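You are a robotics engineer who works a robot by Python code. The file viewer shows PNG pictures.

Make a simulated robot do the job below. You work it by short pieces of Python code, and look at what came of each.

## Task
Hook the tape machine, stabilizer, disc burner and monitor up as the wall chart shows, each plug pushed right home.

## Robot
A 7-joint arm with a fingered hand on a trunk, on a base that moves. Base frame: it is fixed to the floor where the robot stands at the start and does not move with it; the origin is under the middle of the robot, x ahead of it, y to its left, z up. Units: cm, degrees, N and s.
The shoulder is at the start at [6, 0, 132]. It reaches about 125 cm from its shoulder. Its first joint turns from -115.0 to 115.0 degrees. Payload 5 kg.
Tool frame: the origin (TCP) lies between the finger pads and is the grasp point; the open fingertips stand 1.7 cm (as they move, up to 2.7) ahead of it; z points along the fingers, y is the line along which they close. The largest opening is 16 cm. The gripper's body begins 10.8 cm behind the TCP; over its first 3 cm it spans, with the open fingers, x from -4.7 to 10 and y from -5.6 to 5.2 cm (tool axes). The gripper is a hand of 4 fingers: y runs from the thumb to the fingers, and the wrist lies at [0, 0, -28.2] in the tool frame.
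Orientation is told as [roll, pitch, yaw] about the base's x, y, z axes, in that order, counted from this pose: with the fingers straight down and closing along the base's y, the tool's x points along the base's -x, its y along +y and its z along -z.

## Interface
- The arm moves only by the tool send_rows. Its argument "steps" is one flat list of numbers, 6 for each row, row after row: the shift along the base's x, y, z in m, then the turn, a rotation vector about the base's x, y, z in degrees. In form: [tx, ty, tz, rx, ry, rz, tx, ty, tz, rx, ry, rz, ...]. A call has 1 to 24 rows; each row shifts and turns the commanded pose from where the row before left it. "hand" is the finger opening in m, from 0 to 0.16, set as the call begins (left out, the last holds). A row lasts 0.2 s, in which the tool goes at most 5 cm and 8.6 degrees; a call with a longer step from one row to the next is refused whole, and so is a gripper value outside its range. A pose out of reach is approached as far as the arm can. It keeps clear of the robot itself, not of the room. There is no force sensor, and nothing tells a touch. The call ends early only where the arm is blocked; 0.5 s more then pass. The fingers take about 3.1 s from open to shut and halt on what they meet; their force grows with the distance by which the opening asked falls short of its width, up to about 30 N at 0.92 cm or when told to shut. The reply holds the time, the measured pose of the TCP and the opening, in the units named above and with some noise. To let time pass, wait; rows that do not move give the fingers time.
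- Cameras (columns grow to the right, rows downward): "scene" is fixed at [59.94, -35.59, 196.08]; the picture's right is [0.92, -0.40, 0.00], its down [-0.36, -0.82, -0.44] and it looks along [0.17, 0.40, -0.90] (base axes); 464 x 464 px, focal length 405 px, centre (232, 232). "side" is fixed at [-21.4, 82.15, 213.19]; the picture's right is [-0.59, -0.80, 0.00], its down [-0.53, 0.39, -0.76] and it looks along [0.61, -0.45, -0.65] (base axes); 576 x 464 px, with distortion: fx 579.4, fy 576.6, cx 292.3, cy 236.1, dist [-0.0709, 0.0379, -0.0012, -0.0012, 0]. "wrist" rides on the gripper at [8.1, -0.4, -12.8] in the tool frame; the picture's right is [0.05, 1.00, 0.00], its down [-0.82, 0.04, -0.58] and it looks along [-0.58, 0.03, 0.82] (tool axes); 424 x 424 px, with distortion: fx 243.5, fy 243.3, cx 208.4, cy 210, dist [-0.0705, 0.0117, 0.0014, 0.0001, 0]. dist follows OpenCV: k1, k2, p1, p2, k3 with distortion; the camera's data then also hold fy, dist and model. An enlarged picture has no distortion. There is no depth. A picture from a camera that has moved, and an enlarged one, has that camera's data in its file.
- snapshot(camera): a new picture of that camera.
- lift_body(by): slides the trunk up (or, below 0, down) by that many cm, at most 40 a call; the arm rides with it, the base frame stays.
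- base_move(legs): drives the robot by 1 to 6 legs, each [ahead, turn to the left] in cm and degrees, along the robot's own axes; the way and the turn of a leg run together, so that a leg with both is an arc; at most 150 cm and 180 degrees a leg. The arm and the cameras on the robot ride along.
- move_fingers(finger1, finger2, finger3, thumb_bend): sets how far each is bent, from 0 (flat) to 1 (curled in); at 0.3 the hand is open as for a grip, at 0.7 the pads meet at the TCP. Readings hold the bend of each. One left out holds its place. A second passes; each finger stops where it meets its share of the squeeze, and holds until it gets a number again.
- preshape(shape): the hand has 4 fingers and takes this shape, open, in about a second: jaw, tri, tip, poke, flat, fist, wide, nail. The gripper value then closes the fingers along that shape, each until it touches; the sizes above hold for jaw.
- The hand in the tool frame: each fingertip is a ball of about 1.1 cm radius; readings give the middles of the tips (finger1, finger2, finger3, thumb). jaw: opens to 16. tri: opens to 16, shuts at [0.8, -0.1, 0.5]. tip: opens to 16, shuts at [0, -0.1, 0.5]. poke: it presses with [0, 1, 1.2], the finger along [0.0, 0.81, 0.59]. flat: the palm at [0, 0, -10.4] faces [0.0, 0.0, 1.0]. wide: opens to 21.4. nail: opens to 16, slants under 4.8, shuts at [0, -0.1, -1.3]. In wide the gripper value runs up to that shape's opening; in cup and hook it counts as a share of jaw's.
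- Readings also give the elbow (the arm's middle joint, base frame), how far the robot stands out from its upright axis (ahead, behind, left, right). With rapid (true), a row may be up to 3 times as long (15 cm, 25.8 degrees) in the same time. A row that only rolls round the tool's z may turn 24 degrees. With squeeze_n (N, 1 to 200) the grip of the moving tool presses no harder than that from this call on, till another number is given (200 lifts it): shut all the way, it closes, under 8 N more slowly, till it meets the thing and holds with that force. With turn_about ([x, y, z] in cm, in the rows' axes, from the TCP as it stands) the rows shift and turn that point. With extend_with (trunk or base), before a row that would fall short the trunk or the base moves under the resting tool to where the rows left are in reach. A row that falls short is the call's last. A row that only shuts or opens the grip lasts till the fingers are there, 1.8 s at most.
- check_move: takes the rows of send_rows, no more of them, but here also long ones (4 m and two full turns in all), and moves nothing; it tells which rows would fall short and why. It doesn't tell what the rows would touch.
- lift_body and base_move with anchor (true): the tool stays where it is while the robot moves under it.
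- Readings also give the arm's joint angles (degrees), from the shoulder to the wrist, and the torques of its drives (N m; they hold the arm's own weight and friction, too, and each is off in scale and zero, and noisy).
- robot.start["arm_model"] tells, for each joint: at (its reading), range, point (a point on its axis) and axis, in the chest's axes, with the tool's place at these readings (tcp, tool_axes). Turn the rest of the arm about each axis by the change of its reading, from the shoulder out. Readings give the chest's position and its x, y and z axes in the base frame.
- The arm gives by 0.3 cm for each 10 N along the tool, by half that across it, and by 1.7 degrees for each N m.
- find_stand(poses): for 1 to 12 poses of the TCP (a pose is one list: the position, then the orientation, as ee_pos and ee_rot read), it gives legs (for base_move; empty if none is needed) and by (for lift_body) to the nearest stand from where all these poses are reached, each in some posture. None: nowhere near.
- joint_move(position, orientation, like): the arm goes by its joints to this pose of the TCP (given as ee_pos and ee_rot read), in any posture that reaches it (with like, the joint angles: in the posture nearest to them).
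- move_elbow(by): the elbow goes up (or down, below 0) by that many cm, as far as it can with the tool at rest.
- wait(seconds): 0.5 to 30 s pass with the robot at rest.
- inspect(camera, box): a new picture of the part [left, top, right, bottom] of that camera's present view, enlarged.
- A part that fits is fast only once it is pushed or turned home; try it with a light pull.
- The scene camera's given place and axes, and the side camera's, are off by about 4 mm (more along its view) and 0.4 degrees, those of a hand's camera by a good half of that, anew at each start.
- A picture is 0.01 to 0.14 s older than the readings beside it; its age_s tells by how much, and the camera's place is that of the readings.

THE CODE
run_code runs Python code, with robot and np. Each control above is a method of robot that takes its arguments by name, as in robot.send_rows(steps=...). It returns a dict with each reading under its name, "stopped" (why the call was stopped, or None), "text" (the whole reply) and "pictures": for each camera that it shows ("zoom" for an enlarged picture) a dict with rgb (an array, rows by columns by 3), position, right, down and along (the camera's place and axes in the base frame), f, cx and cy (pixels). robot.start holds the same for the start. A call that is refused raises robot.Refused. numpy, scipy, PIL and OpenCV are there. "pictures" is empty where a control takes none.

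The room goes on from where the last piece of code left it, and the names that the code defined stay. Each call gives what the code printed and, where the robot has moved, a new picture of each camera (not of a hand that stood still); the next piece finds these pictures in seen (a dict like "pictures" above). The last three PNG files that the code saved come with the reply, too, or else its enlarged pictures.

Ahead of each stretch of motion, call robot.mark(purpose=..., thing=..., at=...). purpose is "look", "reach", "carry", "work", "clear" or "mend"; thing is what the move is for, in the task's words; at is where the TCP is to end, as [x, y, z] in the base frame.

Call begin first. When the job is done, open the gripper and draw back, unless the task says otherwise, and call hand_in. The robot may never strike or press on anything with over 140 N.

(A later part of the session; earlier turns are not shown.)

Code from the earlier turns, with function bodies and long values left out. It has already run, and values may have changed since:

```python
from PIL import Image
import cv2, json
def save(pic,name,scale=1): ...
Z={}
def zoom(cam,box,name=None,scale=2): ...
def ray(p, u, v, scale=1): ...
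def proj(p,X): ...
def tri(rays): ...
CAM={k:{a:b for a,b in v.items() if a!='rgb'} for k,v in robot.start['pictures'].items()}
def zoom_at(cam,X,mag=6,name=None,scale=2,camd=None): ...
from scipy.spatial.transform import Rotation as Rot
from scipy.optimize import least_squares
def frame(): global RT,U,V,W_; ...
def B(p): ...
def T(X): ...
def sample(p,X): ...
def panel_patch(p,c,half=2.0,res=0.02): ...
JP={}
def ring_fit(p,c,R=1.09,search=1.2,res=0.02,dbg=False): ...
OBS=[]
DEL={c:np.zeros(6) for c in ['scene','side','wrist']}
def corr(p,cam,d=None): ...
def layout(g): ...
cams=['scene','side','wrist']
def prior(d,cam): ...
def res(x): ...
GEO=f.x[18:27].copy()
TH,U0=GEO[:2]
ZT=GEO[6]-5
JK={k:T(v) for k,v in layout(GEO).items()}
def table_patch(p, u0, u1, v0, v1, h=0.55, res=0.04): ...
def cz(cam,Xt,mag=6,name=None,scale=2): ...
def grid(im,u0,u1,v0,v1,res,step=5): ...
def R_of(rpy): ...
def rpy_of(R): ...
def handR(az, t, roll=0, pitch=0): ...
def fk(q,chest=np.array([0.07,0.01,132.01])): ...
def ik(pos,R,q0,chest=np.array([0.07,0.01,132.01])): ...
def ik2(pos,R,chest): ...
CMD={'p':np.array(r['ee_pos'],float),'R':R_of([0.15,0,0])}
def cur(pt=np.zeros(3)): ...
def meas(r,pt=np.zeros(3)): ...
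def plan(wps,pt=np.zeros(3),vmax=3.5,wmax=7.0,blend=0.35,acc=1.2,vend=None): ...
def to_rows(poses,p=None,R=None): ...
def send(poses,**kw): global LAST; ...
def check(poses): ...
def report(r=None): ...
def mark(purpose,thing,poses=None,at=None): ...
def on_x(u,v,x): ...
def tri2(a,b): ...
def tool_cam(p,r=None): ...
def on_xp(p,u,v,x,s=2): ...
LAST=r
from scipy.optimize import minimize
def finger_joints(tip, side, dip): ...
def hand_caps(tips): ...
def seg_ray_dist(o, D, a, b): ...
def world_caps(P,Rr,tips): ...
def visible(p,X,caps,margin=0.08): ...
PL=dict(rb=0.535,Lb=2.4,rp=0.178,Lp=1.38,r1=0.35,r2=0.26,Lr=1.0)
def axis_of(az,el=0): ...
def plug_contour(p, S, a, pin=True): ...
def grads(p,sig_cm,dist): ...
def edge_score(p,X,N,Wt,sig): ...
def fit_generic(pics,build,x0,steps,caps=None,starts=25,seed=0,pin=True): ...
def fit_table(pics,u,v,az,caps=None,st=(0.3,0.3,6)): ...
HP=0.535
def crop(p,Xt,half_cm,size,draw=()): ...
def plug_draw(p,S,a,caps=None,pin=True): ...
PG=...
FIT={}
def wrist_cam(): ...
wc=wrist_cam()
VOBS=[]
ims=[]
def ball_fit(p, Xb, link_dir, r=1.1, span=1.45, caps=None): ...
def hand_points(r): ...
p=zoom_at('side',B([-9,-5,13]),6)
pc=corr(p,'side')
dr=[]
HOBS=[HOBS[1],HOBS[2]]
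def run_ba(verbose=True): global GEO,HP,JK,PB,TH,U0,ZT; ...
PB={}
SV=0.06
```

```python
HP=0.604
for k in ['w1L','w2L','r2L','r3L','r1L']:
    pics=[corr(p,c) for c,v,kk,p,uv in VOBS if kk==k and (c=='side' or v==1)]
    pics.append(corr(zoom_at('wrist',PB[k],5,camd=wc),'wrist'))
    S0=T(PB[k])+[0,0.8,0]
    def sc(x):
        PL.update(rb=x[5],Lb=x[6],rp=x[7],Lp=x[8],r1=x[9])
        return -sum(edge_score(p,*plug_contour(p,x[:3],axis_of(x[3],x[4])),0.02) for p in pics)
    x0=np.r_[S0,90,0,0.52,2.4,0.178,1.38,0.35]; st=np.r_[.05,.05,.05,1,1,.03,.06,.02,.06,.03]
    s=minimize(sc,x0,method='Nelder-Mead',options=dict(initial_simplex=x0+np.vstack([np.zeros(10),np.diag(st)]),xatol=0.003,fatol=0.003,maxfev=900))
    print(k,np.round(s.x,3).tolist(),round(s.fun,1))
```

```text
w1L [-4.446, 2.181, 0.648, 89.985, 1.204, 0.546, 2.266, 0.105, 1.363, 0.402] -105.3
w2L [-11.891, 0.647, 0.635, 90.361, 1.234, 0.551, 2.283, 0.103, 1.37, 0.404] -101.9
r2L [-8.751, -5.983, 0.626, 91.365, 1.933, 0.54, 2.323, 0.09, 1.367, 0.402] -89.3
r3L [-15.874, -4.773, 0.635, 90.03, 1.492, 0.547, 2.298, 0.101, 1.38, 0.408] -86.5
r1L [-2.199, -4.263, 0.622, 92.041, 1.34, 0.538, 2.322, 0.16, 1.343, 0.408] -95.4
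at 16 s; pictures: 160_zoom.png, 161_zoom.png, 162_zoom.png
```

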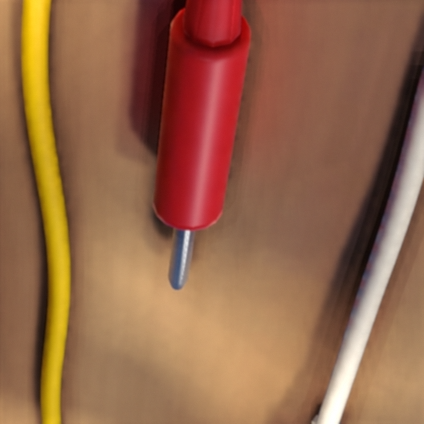

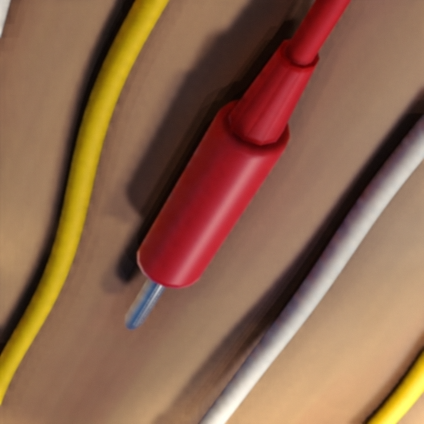

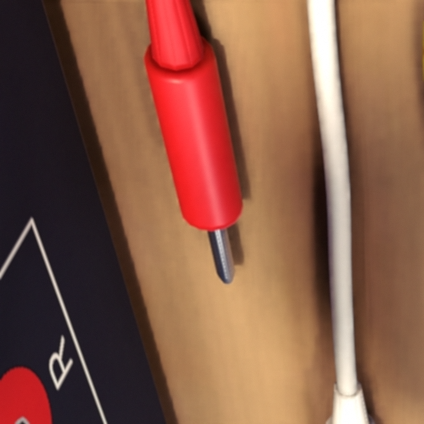

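```python
PL.update(rb=0.545,Lb=2.34,rp=0.175,Lp=1.38,r1=0.4,r2=0.27); HP=0.61
def hand_caps(tips):
    caps=[]
    for i,(side,dip,rr,rt) in enumerate([(1,54,1.15,1.1),(1,21,1.15,1.1),(1,54,1.15,1.1),(-1,34,1.35,1.3)]):
        tp=np.array(tips[i],float); tp[0]=[3,0,-3,0][i]
        J=finger_joints(tp,side,dip)
        caps+=[(J[0],J[1],rr+0.15,'p%d'%i),(J[1],J[2],rr+0.05,'m%d'%i),(J[2],J[3],rt,'d%d'%i)]
    for x in (-2.4,2.4):
        for y in (-2.9,2.7): caps.append((np.array([x,y,-13.3]),np.array([x*0.8,y*0.8,-15.]),2.6,'body'))
    caps+=[(np.array([0,0,-15.]),np.array([0,0,-23.]),4.3,'wrist'),(np.array([0,0,-28.1]),np.array([0,0,-28.2]),6.5,'wrist2'),(np.array([4,-0.4,-14.]),np.array([8.4,-0.4,-13.]),1.9,'cam'),(np.array([-5,0,-12.8]),np.array([-5,0,-15.]),1.4,'box')]
    return caps
SPARE=[[3,-2.48,-5.28],[-3,-2.48,-5.28]]
def tips4(F,Tm): return [SPARE[0],[0,F[0],F[1]],SPARE[1],[0,Tm[0],Tm[1]]]
def Rx(d): return Rot.from_euler('x',d,degrees=True).as_matrix()
def pinchR(az,opt,F,Tm,t=40,roll=0):
    Rv=handR(az,t)
    if opt=='B': Rv=Rv@np.diag([-1.,-1,1])
    lam=np.degrees(np.arctan2(F[1]-Tm[1],F[0]-Tm[0])); a=axis_of(az)
    sg=np.sign(np.cross(a,-Rv[:,1])[2])
    return Rot.from_rotvec(a*np.radians(sg*3.6+roll)).as_matrix()@Rv@Rx(-lam)
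def pinch_pt(Rr,F,Tm,hb=0.06):
    # the point of the plug's axis between the tips, in the tool frame
    F=np.r_[0,F]; Tm=np.r_[0,Tm]; d=Rr@(F-Tm); dh=d.copy(); dh[2]=0; dh/=np.linalg.norm(dh)
    hT=1.3+hb-0.58; latT=np.sqrt(1.85**2-hT**2)
    return Tm+Rr.T@(latT*dh-np.array([0,0,hT]))
def clear(P,Rr,tips,n=4):
    out=[]
    for a,b,r,nm in hand_caps(tips):
        A=P+Rr@a; Bq=P+Rr@b
        out.append((nm,min(A[2],Bq[2])-r,-max(A[0],Bq[0])-r))
    return 'table',[(o[0],round(o[1],2)) for o in sorted(out,key=lambda o:o[1])[:n]],'panel',[(o[0],round(o[2],2)) for o in sorted(out,key=lambda o:o[2])[:n]]
Fc=np.array([0.72,0.33]); Tc=np.array([-2.4,-0.43]); Fo=np.array([1.15,0.58]); To=np.array([-2.8,-0.4])
G=1.82
S=T(PB['y1L'])+[0,0.8,0]; az=90
Rg=pinchR(az,'B',Fc,Tc); Q=pinch_pt(Rg,Fc,Tc); Pq=S-G*axis_of(az); Pq[2]=0.58
P=Pq-Rg@Q
print(Q,P,[P+Rg@np.r_[0,x] for x in (Fc,Tc,Fo,To)]); print(clear(P,Rg,tips4(Fo,To),6))
Ri=pinchR(0,'B',Fc,Tc); Pi=JK['TOY']-[G,0,0]-Ri@Q; print(clear(Pi,Ri,tips4(Fc,Tc),6)); print(Pi+Ri@[0,0,-28.2])
ps=plan([(Pq+[-3,-2,9],Rg),(Pq+[-0.3,0,2.6],Rg)],Q)
print(len(ps),[round(min(x[1] for x in clear(p,R_,tips4(Fo,To))[3]),1) for p,R_ in ps])
print(Rot.from_matrix(cur()[1].T@Rg).as_rotvec(degrees=True))
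```

```text
[-0.43 -0.85  0.48] [-5.72  8.3   1.32] [array([-4.95,  8.4 ,  1.16]), array([-8.15,  8.4 ,  1.36]), array([-4.48,  8.49,  1.02]), array([-8.54,  8.48,  1.29])]
('table', [('d1', np.float64(-0.08)), ('d3', np.float64(-0.01)), ('m3', np.float64(0.77)), ('m2', np.float64(0.99)), ('d2', np.float64(1.09)), ('m1', np.float64(1.46))], 'panel', [('p1', np.float64(0.85)), ('m1', np.float64(0.95)), ('p0', np.float64(1.69)), ('m0', np.float64(1.79)), ('p2', np.float64(1.93)), ('d1', np.float64(1.94))])
('table', [('d1', np.float64(4.48)), ('d3', np.float64(4.48)), ('m3', np.float64(5.19)), ('m2', np.float64(5.41)), ('d2', np.float64(5.51)), ('m1', np.float64(5.93))], 'panel', [('d3', np.float64(0.52)), ('m0', np.float64(0.7)), ('d1', np.float64(0.72)), ('d0', np.float64(0.8)), ('m3', np.float64(0.97)), ('cam', np.float64(1.64))])
[-19.53  -4.58  27.11]
28 [np.float64(3.6), np.float64(3.6), np.float64(3.8), np.float64(4.1), np.float64(4.4), np.float64(4.6), np.float64(3.8), np.float64(3.1), np.float64(2.6), np.float64(2.1), np.float64(1.8), np.float64(1.6), np.float64(1.5), np.float64(1.6), np.float64(1.7), np.float64(2.0), np.float64(2.4), np.float64(3.0), np.float64(3.6), np.float64(3.7), np.float64(3.7), np.float64(3.8), np.float64(4.0), np.float64(3.9), np.float64(3.5), np.float64(2.4), np.float64(1.6), np.float64(1.2)]
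[   0.86   -1.25 -168.21]
at 16 s; pictures: none, as the robot has not moved
```

```python
Rc=cur()[1]; Rm=Rc@Rot.from_rotvec([0,0,np.radians(100)]).as_matrix()
ps=plan([([-10.5,2,10.5],Rm),(Pq+[-1.5,-0.8,6.5],Rg),(Pq+[0,0,2.4],Rg)],Q,wmax=8.3,acc=1.5)
print(len(ps),[round(float(min(x[1] for x in clear(p,R_,tips4(Fo,To))[3])),1) for p,R_ in ps])
mark('reach','left plug of the inner yellow lead',ps)
r=robot.move_fingers(finger2=0.705,thumb_bend=0.568)
r=send(ps); report()
POSELOG=[]
def logpose(r=None):
    r=r or LAST; w=wrist_cam(); POSELOG.append((CMD['p'].copy(),CMD['R'].copy(),np.array(r['ee_pos']),R_of(r['ee_rot']),w))
    print('cam in cmd frame',CMD['R'].T@(w['position']-CMD['p']),'in meas frame',tool_cam(w,r)['position']); return w
wc=logpose()
def views(Xt,half=4,size=400,cams_=('scene','side','wrist'),draw=None,name='a'):
    ps_={c:cz(c,Xt,6 if c!='wrist' else 2) for c in cams_}
    Image.fromarray(np.hstack([crop(p,Xt,half,size,draw(p) if draw else ()) for p in ps_.values()])).save(name+'.png'); return ps_
pv=views(Pq+[0,0,1.5],5,480)
```

```text
26 [3.6, 3.7, 3.9, 4.2, 4.7, 5.2, 5.8, 6.5, 7.2, 7.3, 7.4, 7.2, 7.0, 6.8, 6.1, 5.5, 4.9, 4.3, 3.9, 3.6, 3.4, 3.2, 2.7, 2.2, 1.3, 0.8]
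t 23.4 TCP [-5.91  8.43  3.6 ] err [-0.19  0.13 -0.13] rot err [0.   0.15 0.44] bend [1.0, 0.7, 1.0, 0.57] tips [[3.05, -2.45, -5.3], [-0.05, 1.11, 0.63], [-3.01, -2.5, -5.26], [-0.05, -2.87, -0.4]] 
 q [16.9, 78.2, 37.0, 84.2, 11.0, 24.6, -25.0] tq [1.39, -43.88, 12.02, -5.42, 0.37, 0.39, -0.04] elbow [-39. -24.  59.] chest [-0.03, 0.01, 131.94]
cam in cmd frame [  8.04  -0.52 -12.81] in meas frame [  8.04  -0.35 -12.94]
at 23 s; pictures: scene, wrist, side, a.png
```

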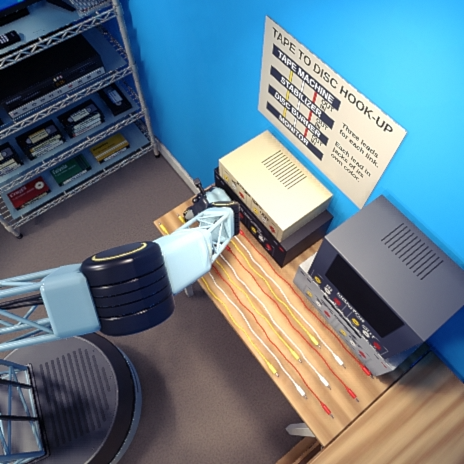

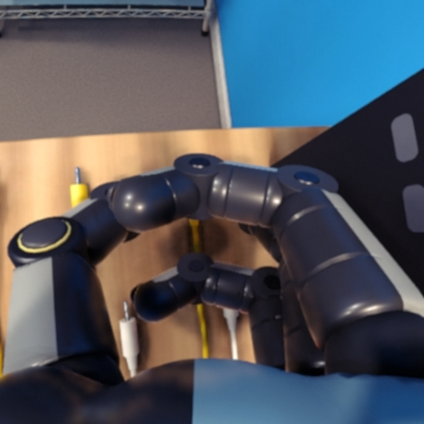

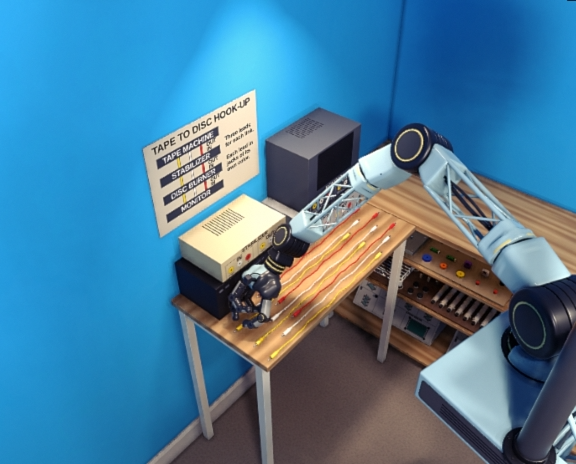

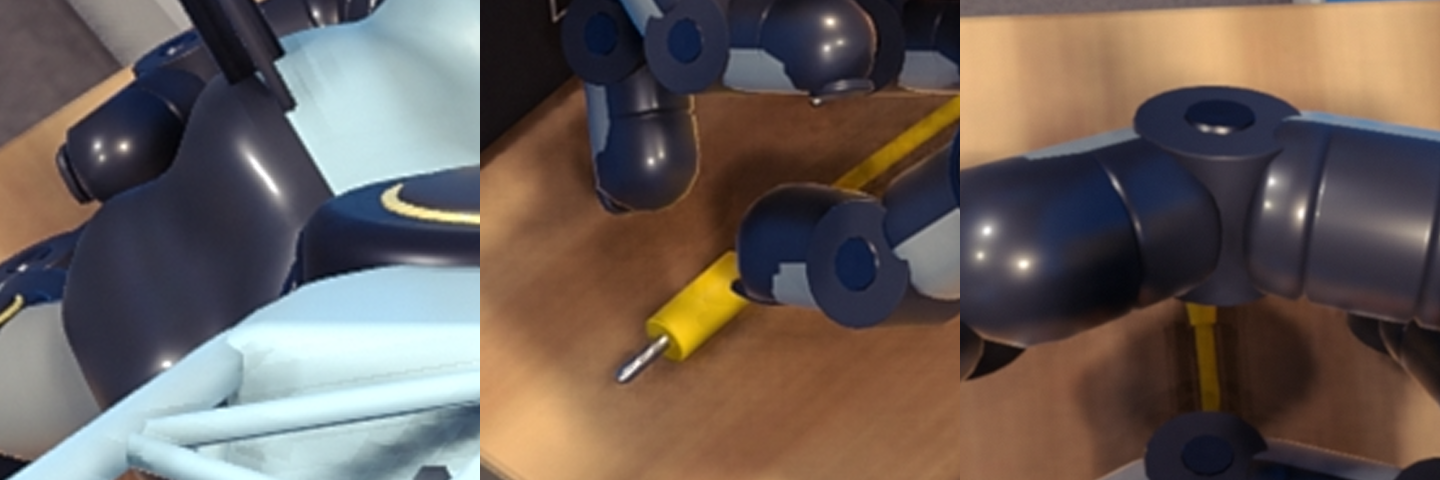

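```python
WNOM_P=np.array([8.1,-0.4,-12.8])
def camR(w): 
    R=np.stack([w['right'],w['down'],w['along']],1); u_,_,vt=np.linalg.svd(R); return u_@vt
def true_pose(w=None):
    # the hand's pose as the hand camera's place tells it (table frame)
    w=w or wrist_cam(); Rb=camR(w)@WNOM_R.T; return T(np.array(w['position'])-Rb@WNOM_P), RT.T@Rb
WNOM_R=Rot.from_matrix([R_of(robot.start['ee_rot']).T@camR(CAM['wrist']),POSELOG[0][3].T@camR(POSELOG[0][4])]).mean().as_matrix()
print(np.degrees(Rot.from_matrix((R_of(robot.start['ee_rot']).T@camR(CAM['wrist'])).T@POSELOG[0][3].T@camR(POSELOG[0][4])).as_rotvec()))
Pt,Rt=true_pose(wc); print('by camera',Pt,'cmd',cur()[0],'read',meas(LAST)[0])
def tip_check(p,P,Rr,r=None,idx=(1,3)):
    r=r or LAST; dr=[]
    for i in idx:
        side,dip=[(1,54),(1,21),(1,54),(-1,34)][i]
        tp=np.array(r['fingertips'][i],float); tp[0]=[3,0,-3,0][i]; J=finger_joints(tp,side,dip); Xb=B(P+Rr@tp)
        C,s,pts=ball_fit(p,Xb,RT@Rr@(J[3]-J[2]),1.25 if i==3 else 1.07,span=1.3); print(' tip',i,T(Xb),'seen off by',T(C)-T(Xb),round(s,1)); dr.append((pts,(0,255,0)))
    return dr
dr=tip_check(pv['side'],Pt,Rt,idx=(0,1,3))
x,s=fit_table([pv['side']],S[0],S[1],90,caps=world_caps(Pt,Rt,LAST['fingertips'])); print('plug',x,s,S)
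ims=[crop(pv['side'],Pq+[0,0,2.5],5,480,dr)]
for k in ['y2L','w2L','w1L']:
    p=zoom_at('wrist',PB[k],4,camd=wc); pc=corr(p,'wrist'); u,v,_=T(PB[k])+[0,0.8,0]
    x,s=fit_table([pc],u,v,90,caps=world_caps(Pt,Rt,LAST['fingertips']),st=(.2,.2,1)); print(k,x-[u,v,90],s)
    ims.append(crop(pc,[u,v-1,0.5],3,480,[(plug_draw(pc,np.array([x[0],x[1],HP]),axis_of(x[2])),(0,255,0))])[:,120:360])
Image.fromarray(np.hstack(ims)).save('a.png')
```

```text
[-0.02  0.04  0.05]
by camera [-5.89  8.29  3.67] cmd [-5.72  8.3   3.72] read [-5.91  8.43  3.6 ]
 tip 0 [-9.16  7.62  9.33] seen off by [-0.02  0.02 -0.03] 14.5
 tip 1 [-4.68  8.52  3.33] seen off by [0.11 0.05 0.04] 14.5
 tip 3 [-8.78  8.45  3.64] seen off by [-0.07 -0.01 -0.03] 15.3
plug [-6.55 10.17 91.63] 25.729259315892 [-6.48 10.22  0.6 ]
y2L [ 0.11 -0.19  1.65] 26.879179003750963
w2L [ 0.11 -0.08  0.13] 36.822705187041834
w1L [ 0.09 -0.08 -1.53] 5.59562024476276
at 23 s; pictures: a.png
```

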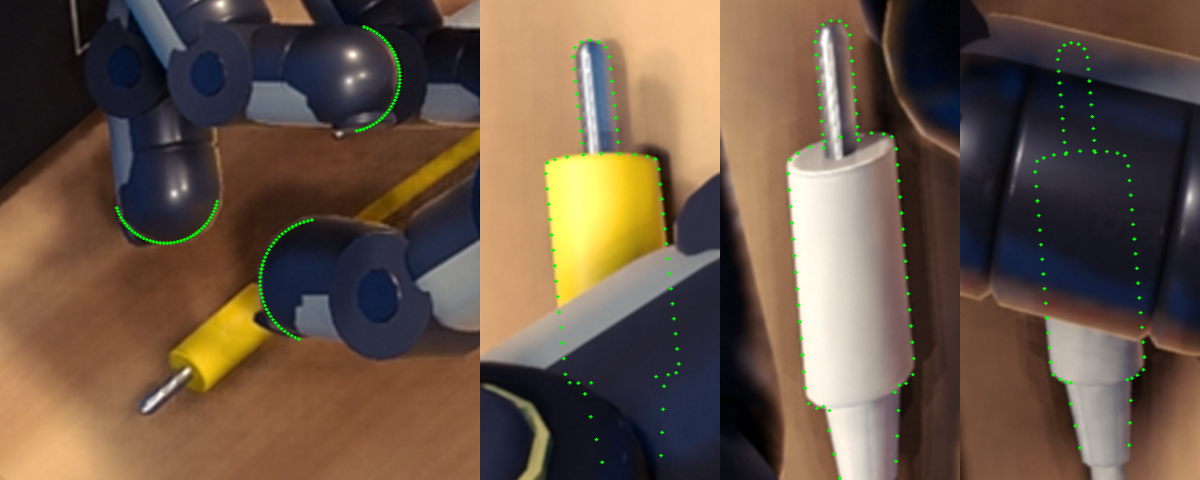

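```python
ps=plan([(Pq+[0.17,0,0.1],Rg)],Q,vmax=1.0,acc=0.5)
mark('reach','left plug of the inner yellow lead',ps)
r=send(ps,squeeze_n=12); report(); wc=logpose()
Pt,Rt=true_pose(wc); print('by camera',Pt,[Pt+Rt@r['fingertips'][i] for i in (1,3)])
pv=views(Pq+[0,0,0.8],3.5,600,('side','wrist'))
```

```text
t 24.5 TCP [-5.68  8.18  1.6 ] err [-0.14 -0.13  0.17] rot err [ 0.09 -0.01  0.41] bend [1.0, 0.7, 1.0, 0.56] tips [[3.05, -2.45, -5.3], [0.0, 0.98, 0.59], [-3.01, -2.5, -5.26], [0.02, -2.82, -0.62]] 
 q [16.6, 80.4, 36.8, 82.3, 10.6, 24.5, -25.8] tq [0.25, -41.88, 11.11, -3.77, 0.13, 0.48, 0.02] elbow [-38. -24.  56.] chest [-0.07, -0.03, 131.96]
cam in cmd frame [  8.24  -0.59 -12.89] in meas frame [  8.26  -0.51 -12.63]
by camera [-5.74  8.41  1.56] [array([-4.67,  8.63,  1.23]), array([-8.63,  8.45,  1.71])]
at 24 s; pictures: scene, wrist, side, a.png
```

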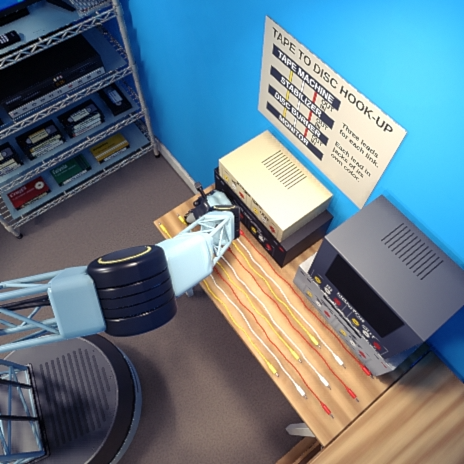

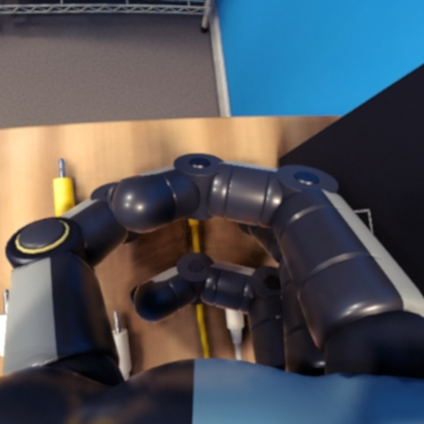

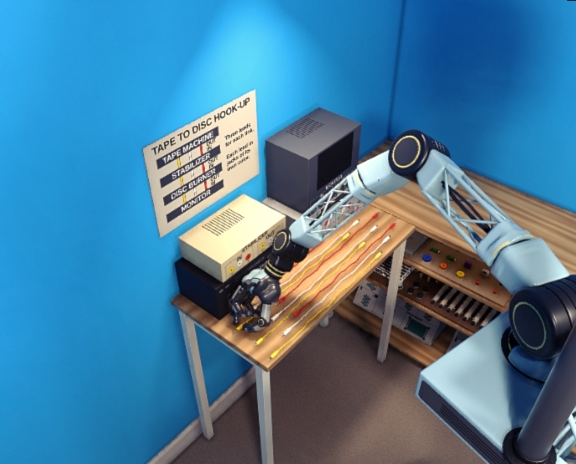

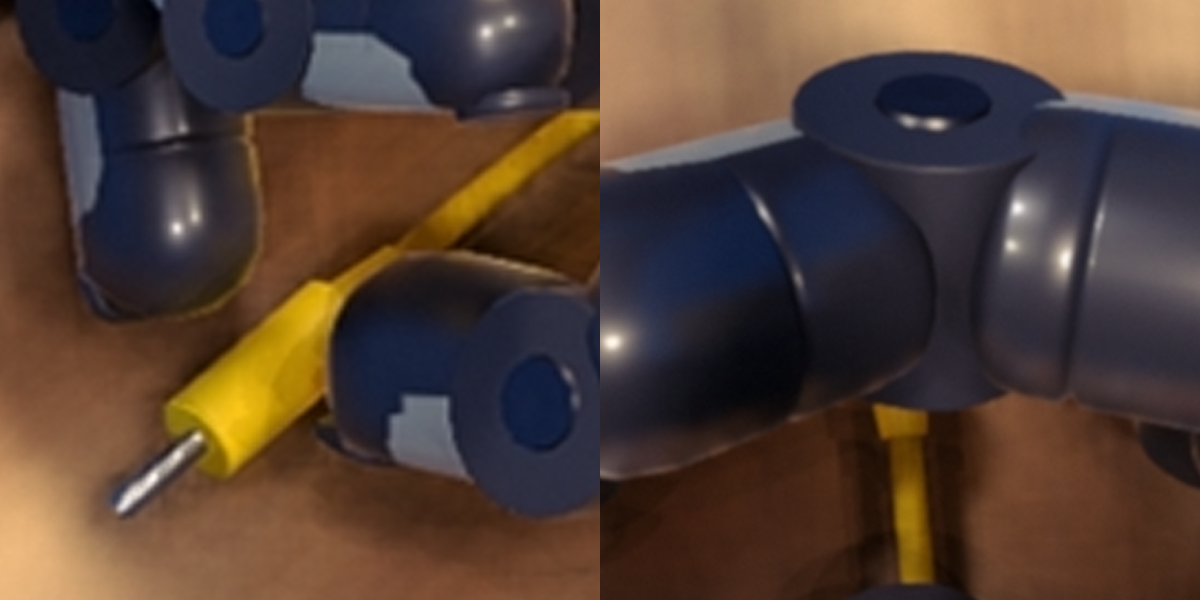

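```python
mark('reach','left plug of the inner yellow lead')
r=robot.move_fingers(finger2=0.765,thumb_bend=0.625); LAST=r; report(); print(r['grip_width'])
wc=logpose()
Pt,Rt=true_pose(wc); print('by camera',Pt,[Pt+Rt@r['fingertips'][i] for i in (1,3)])
pv=views(Pq+[0,0,0.8],3.5,600,('side','wrist'))
```

```text
t 25.7 TCP [-5.6   8.34  1.52] err [-0.06  0.04  0.09] rot err [-0.    0.07  0.47] bend [1.0, 0.72, 1.0, 0.62] tips [[3.05, -2.45, -5.3], [-0.01, 0.72, 0.41], [-3.01, -2.5, -5.26], [-0.04, -1.85, -0.64]] 
 q [16.5, 80.5, 36.8, 82.3, 10.6, 24.4, -25.7] tq [0.75, -44.69, 11.57, -4.96, 0.4, 0.32, -0.02] elbow [-38. -24.  56.] chest [-0.05, -0.01, 131.94]
4.02
cam in cmd frame [  8.15  -0.61 -12.82] in meas frame [  8.07  -0.6  -12.75]
by camera [-5.74  8.39  1.44] [array([-4.96,  8.53,  1.22]), array([-7.68,  8.23,  1.68])]
at 26 s; pictures: scene, wrist, side, a.png
```

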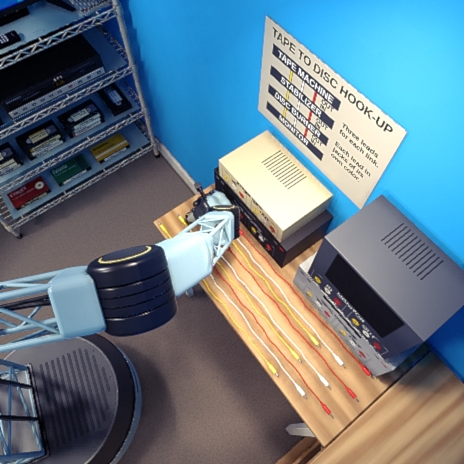

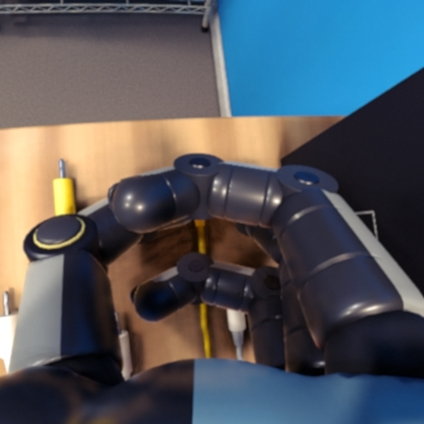

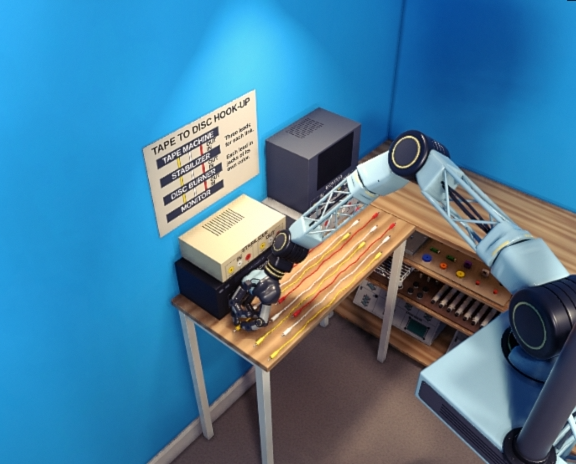

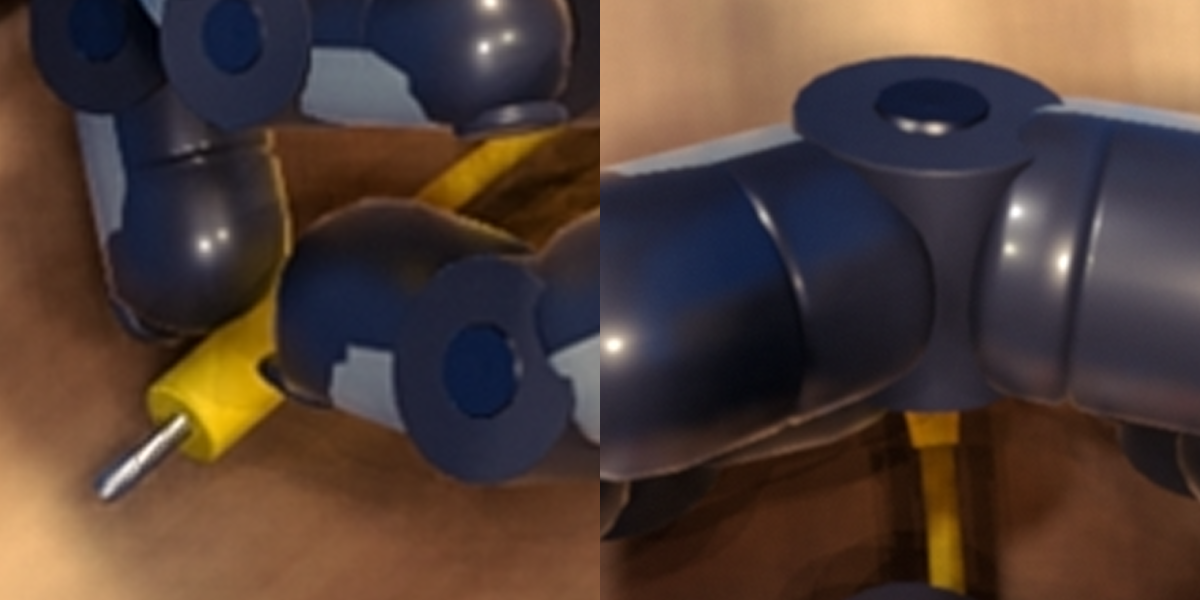

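```python
P0,_=cur(Q)
ps=plan([(P0+[-0.8,0,3.6],Rg)],Q,vmax=0.9,acc=0.4)
mark('carry','left plug of the inner yellow lead',ps)
r=send(ps); report(); wc=logpose()
Pt,Rt=true_pose(wc); print('by camera',Pt,[Pt+Rt@r['fingertips'][i] for i in (1,3)])
pv=views(cur(Q)[0]+[0,0.5,0.3],3.5,600,('side','wrist'))
```

```text
t 27.5 TCP [-6.38  8.25  5.12] err [-0.03 -0.06  0.09] rot err [-0.    0.07  0.47] bend [1.0, 0.72, 1.0, 0.62] tips [[3.05, -2.45, -5.3], [0.0, 0.86, 0.34], [-3.01, -2.5, -5.26], [0.03, -1.71, -0.8]] 
 q [17.5, 76.6, 37.3, 86.2, 11.1, 24.1, -24.6] tq [0.77, -44.55, 12.63, -5.96, 0.51, 0.51, 0.0] elbow [-39. -25.  60.] chest [-0.03, -0.01, 131.94]
cam in cmd frame [  8.21  -0.48 -12.8 ] in meas frame [  8.21  -0.5  -12.67]
by camera [-6.43  8.4   5.08] [array([-5.52,  8.49,  4.92]), array([-8.26,  8.17,  5.5 ])]
at 28 s; pictures: scene, wrist, side, a.png
```

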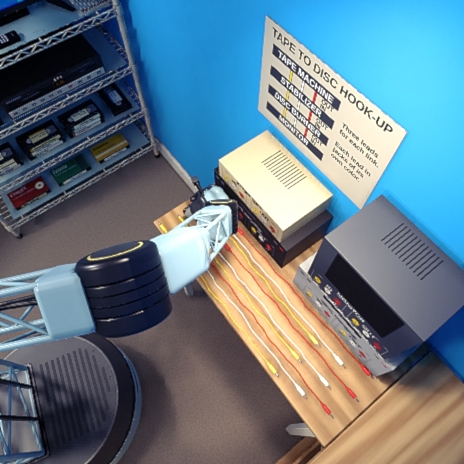

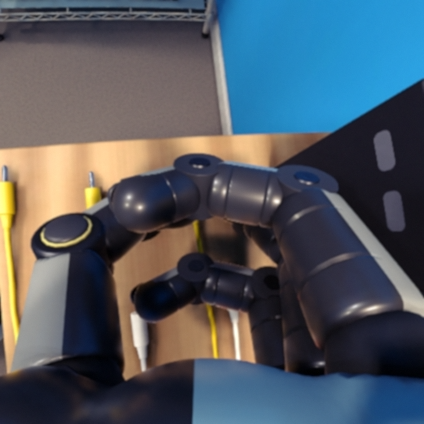

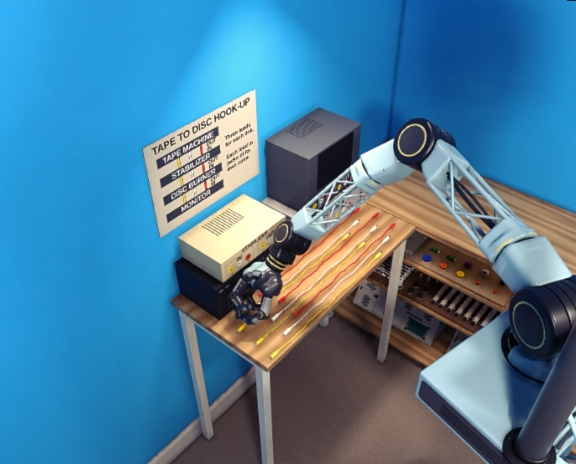

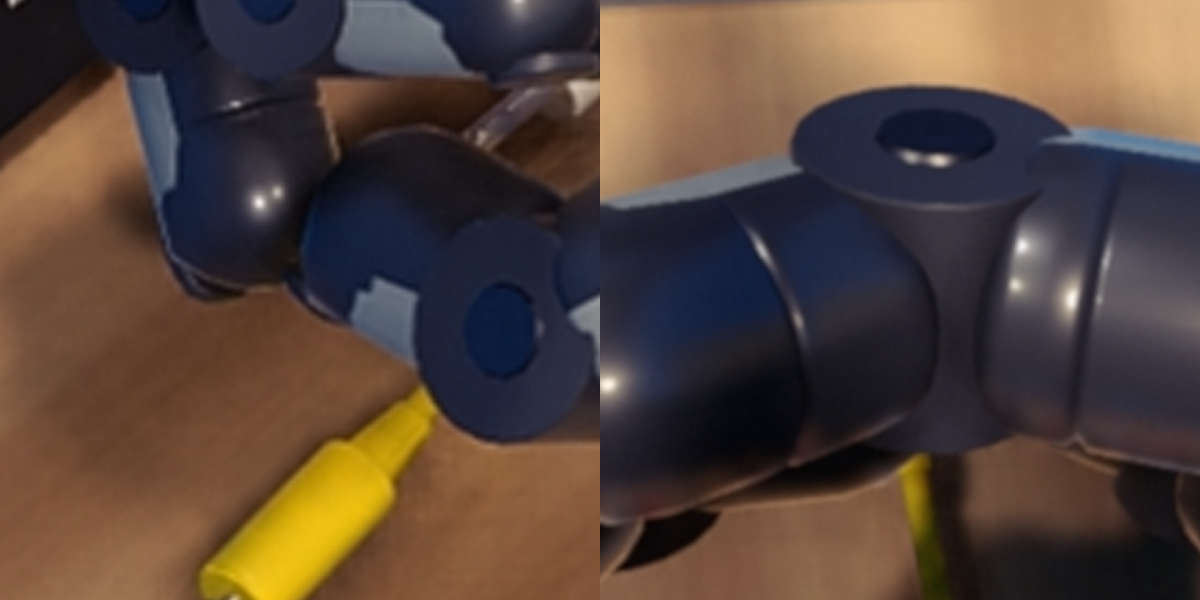

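```python
p=cz('side',cur(Q)[0]+[0,0,-1],6)
dr=[]
for i,rr in ((1,1.1),(3,1.3)):
    Xb=B(Pt+Rt@r['fingertips'][i]); d=Xb-p['position']; d/=np.linalg.norm(d); e1=np.cross(d,[0,0,1]); e1/=np.linalg.norm(e1); e2=np.cross(d,e1)
    ph=np.linspace(0,2*np.pi,50); dr.append((Xb+rr*(np.cos(ph)[:,None]*e1+np.sin(ph)[:,None]*e2),(0,255,0)))
x,s=fit_table([p],-7,10.2,95,caps=world_caps(Pt,Rt,LAST['fingertips']),st=(.5,.5,10)); print('plug',x,s)
dr.append((plug_draw(p,np.array([x[0],x[1],HP]),axis_of(x[2])),(255,0,255)))
Image.fromarray(crop(p,cur(Q)[0]+[0,0,0],6,900,dr)).save('a.png')
r2=robot.wait(seconds=0.5); print(r2['fingertips'],r2['bend'],r2['grip_width'])
```

```text
plug [-7.19 10.38 96.7 ] 31.56592897959765
[[3.05, -2.45, -5.3], [0.01, 0.39, 0.08], [-3.01, -2.5, -5.26], [-0.1, -1.74, -1.06]] [1.0, 0.73, 1.0, 0.62] 3.78
at 28 s; pictures: scene, wrist, side, a.png
```

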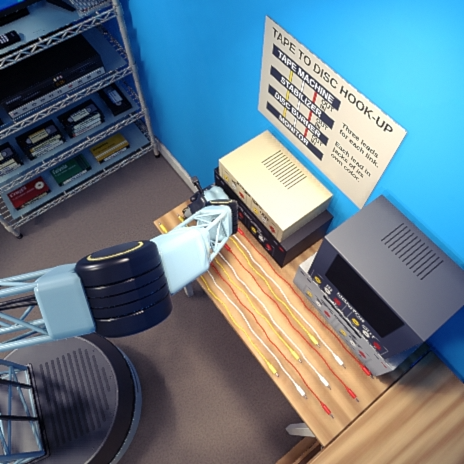

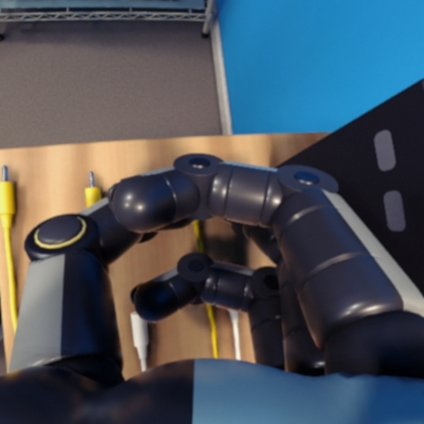

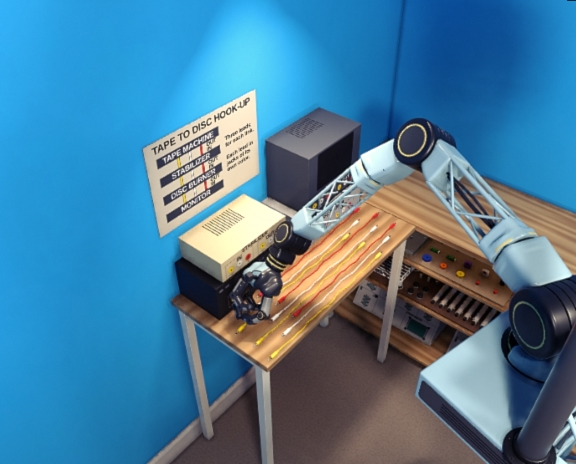

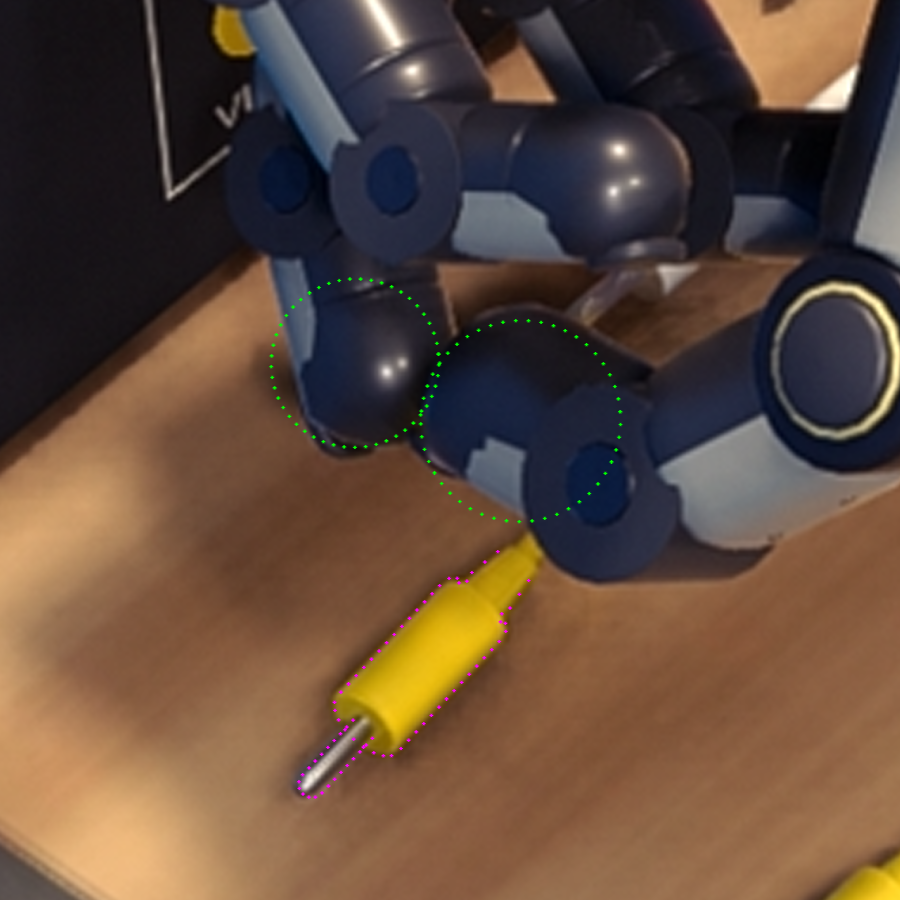

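```python
Rh=handR(90,22)@np.diag([-1.,-1,1])
ps=plan([([-15.5,8,9],Rh)])
mark('mend','left plug of the inner yellow lead',ps)
r=send(ps); 
r=robot.preshape(shape='nail'); print(r['clock'],r['shape'],r['bend'],r['fingertips'],r['grip_width'])
r=robot.send_rows(steps=[0]*6,hand=0.021); LAST=r; print(r['clock'],r['shape'],r['bend'],r['fingertips'],r['grip_width'])
r=robot.wait(seconds=1); LAST=r; print(r['clock'],r['shape'],r['bend'],r['fingertips'],r['grip_width'])
wc=logpose()
pv=views(cur()[0]+[0,-1,2],8,650,('side','wrist'))
```

```text
30.9 nail [0.04, 0.31, 0.04, 0.32] [[3.01, 12.24, -1.21], [0.04, 8.9, 0.66], [-3.0, 12.17, -1.16], [-0.02, -8.88, 0.63]] 15.99
34.4 nail [0.02, 0.71, 0.02, 0.54] [[2.95, 12.39, -1.56], [-0.04, 1.94, -1.28], [-2.95, 12.38, -1.52], [0.04, -2.45, -1.35]] 2.15
35.4 nail [0.02, 0.7, 0.02, 0.55] [[2.95, 12.39, -1.56], [-0.01, 2.17, -1.18], [-2.95, 12.38, -1.52], [-0.02, -2.38, -1.41]] 2.16
cam in cmd frame [  8.2   -0.53 -12.63] in meas frame [  8.22  -0.28 -12.72]
at 35 s; pictures: scene, wrist, side, a.png
```

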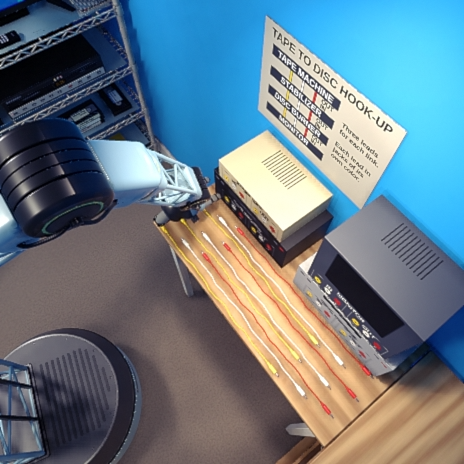

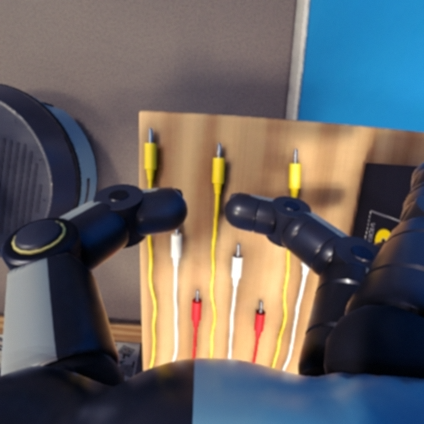

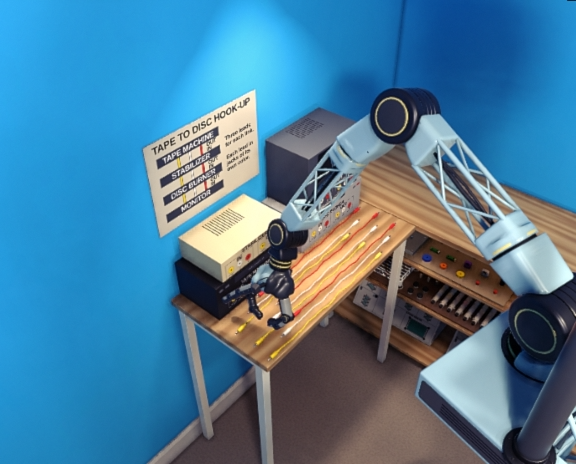

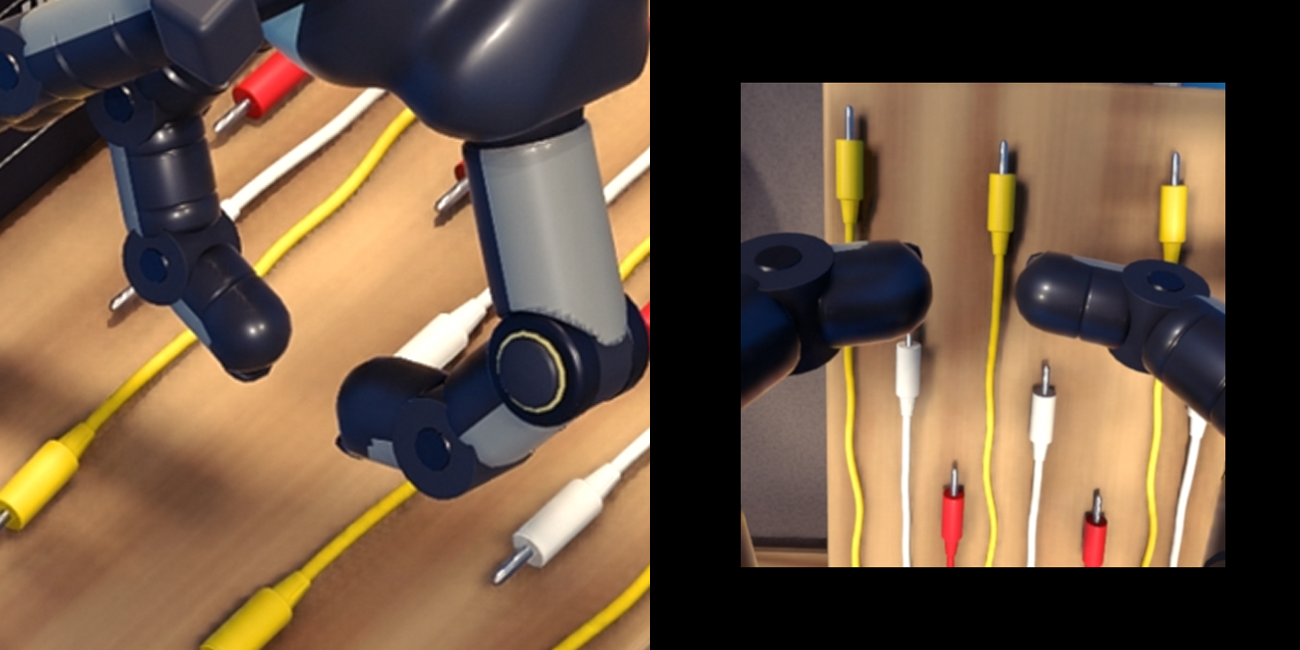

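```python
Pt,Rt=true_pose(wc)
def to_tool(p,P,Rr):
    q=dict(p); Rb=RT@Rr; q['position']=Rb.T@(np.array(p['position'])-B(P))
    for k in ('right','down','along'): q[k]=Rb.T@np.array(p[k])
    return q
def tool_patch(pt,x,y0,y1,z0,z1,res=0.012):
    yy,zz=np.meshgrid(np.arange(y0+res/2,y1,res),np.arange(z0+res/2,z1,res))
    im=np.ascontiguousarray(sample(pt,np.stack([np.full_like(yy,x),yy,zz],-1)))
    im=(255*(im/255.)**0.6).astype(np.uint8)
    for y in range(int(np.ceil(y0)),int(y1)+1):
        for z in range(int(np.ceil(z0)),int(z1)+1): cv2.drawMarker(im,(int((y-y0)/res),int((z-z0)/res)),(0,255,0) if y and z else (255,0,0),cv2.MARKER_CROSS,7,1)
    return im
pw=to_tool(cz('wrist',Pt+Rt@[0,0,-1.3],1.7),Pt,Rt); pside=to_tool(cz('side',Pt+Rt@[0,0,-1.3],6),Pt,Rt)
print(pside['position']/np.linalg.norm(pside['position']))
Image.fromarray(np.vstack([tool_patch(pw,0,-7,7,-4.5,1.5),tool_patch(pside,0,-7,7,-4.5,1.5)])).save('a.png')
for nm,u,v,x in [('th DIP',119.5,194.5,1.35),('th PIP',40,236,1.5),('f2 DIP',288,204,1.2),('f2 PIP',357,247,1.3)]: print(nm,on_xp(to_tool(corr(wc,'wrist'),Pt,Rt),u,v,x,1))
```

```text
[ 0.72 -0.45 -0.53]
th DIP [-4.47 -2.16]
th PIP [-6.6 -5.7]
f2 DIP [ 4.33 -2.11]
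f2 PIP [ 6.46 -5.38]
at 35 s; pictures: a.png
```

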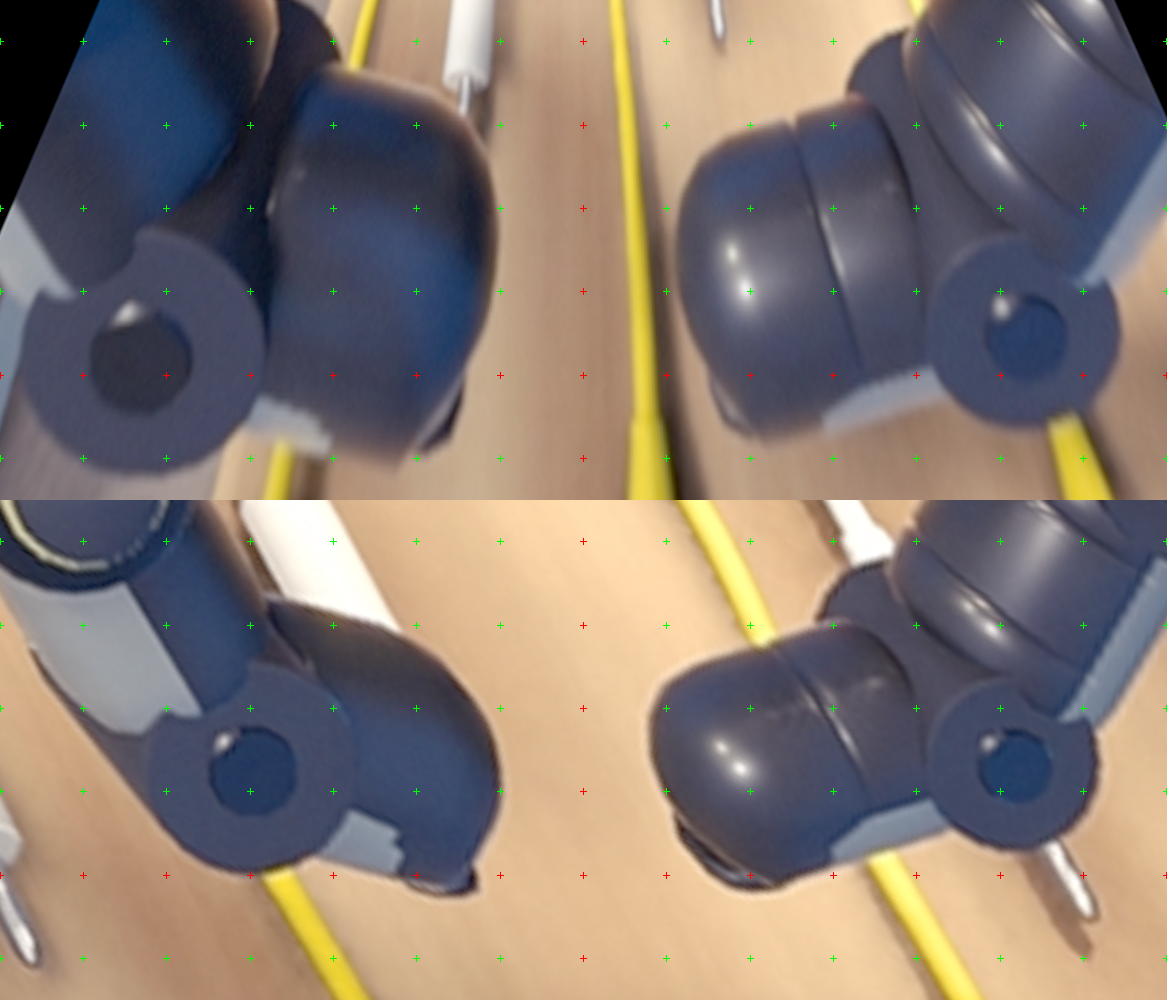

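```python
mark('mend','left plug of the inner yellow lead')
r=robot.move_fingers(finger1=1.0,finger3=1.0); print(r['clock'],r['shape'],r['bend'],r['fingertips'],r['grip_width'])
for s in (2,1.5,1,1,1):
    r=robot.wait(seconds=s); print(r['clock'],r['shape'],r['bend'],r['fingertips'],r['grip_width'])
LAST=r
pv=views(cur()[0]+[0,-1,2],8,650,('side',))
```

```text
36.6 fingers [0.2, 0.7, 0.2, 0.55] [[2.94, 10.22, 0.14], [-0.01, 2.17, -1.18], [-2.95, 10.37, 0.12], [-0.02, -2.38, -1.41]] 11.56
38.6 fingers [0.45, 0.7, 0.45, 0.51] [[2.97, 5.69, 1.5], [-0.01, 2.17, -1.18], [-3.02, 5.69, 1.44], [-0.02, -2.38, -1.41]] 7.52
40.1 fingers [0.62, 0.7, 0.62, 0.51] [[3.02, 2.17, 1.29], [-0.01, 2.17, -1.18], [-3.03, 2.29, 1.34], [-0.02, -2.38, -1.41]] 4.56
41.1 fingers [0.73, 0.7, 0.73, 0.51] [[3.08, 0.0, 0.45], [-0.01, 2.17, -1.18], [-3.04, 0.03, 0.62], [-0.02, -2.38, -1.41]] 2.78
42.1 fingers [0.79, 0.7, 0.79, 0.51] [[3.01, -1.37, -0.29], [-0.01, 2.17, -1.18], [-3.01, -1.27, -0.33], [-0.02, -2.38, -1.41]] 1.85
43.1 fingers [0.82, 0.7, 0.82, 0.51] [[2.93, -1.79, -0.86], [-0.01, 2.17, -1.18], [-3.04, -1.67, -0.89], [-0.02, -2.38, -1.41]] 1.62
at 43 s; pictures: scene, wrist, side, a.png
```

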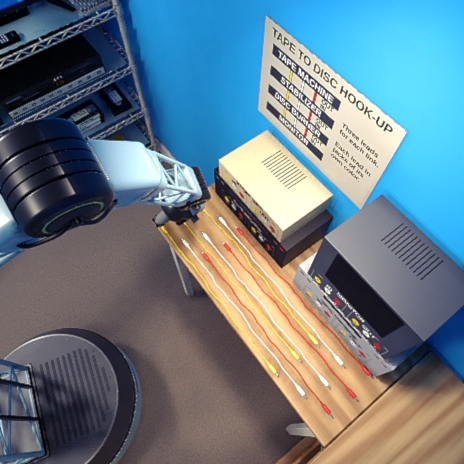

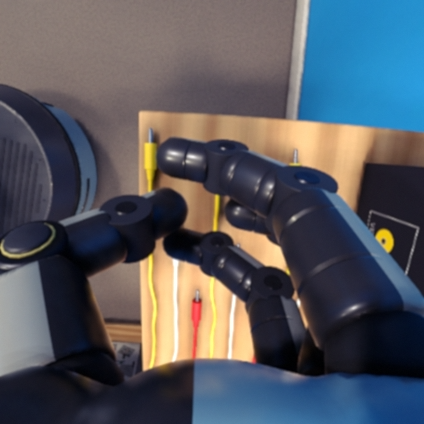

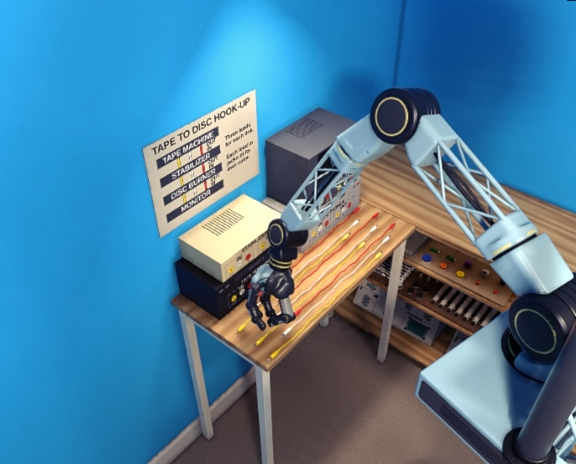

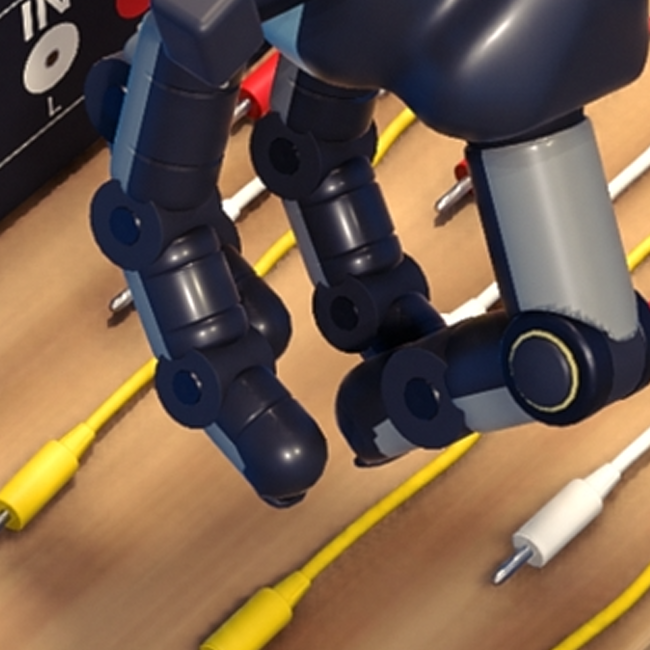

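```python
for s in (1.5,1.5,1.5):
    r=robot.wait(seconds=s); print(r['clock'],r['shape'],r['bend'],r['fingertips'],r['grip_width'])
    if r['bend'][0]>0.99: break
LAST=r
pside=to_tool(cz('side',Pt+Rt@[0,0,-1.3],6),Pt,Rt)
Image.fromarray(tool_patch(pside,0,-8,7,-8,1.5,0.016)).save('a.png')
```

```text
44.6 fingers [0.86, 0.7, 0.86, 0.51] [[2.99, -2.17, -1.77], [-0.01, 2.17, -1.18], [-3.11, -2.23, -1.72], [-0.02, -2.38, -1.41]] 1.57
46.1 fingers [0.9, 0.7, 0.9, 0.56] [[2.98, -2.53, -2.87], [-0.01, 2.17, -1.18], [-2.95, -2.54, -2.62], [-0.01, -2.28, -1.54]] 1.85
47.6 fingers [0.94, 0.7, 0.94, 0.57] [[3.07, -2.63, -3.89], [-0.01, 2.17, -1.18], [-2.97, -2.64, -3.72], [0.03, -2.27, -1.33]] 2.46
at 48 s; pictures: scene, wrist, side, a.png
```

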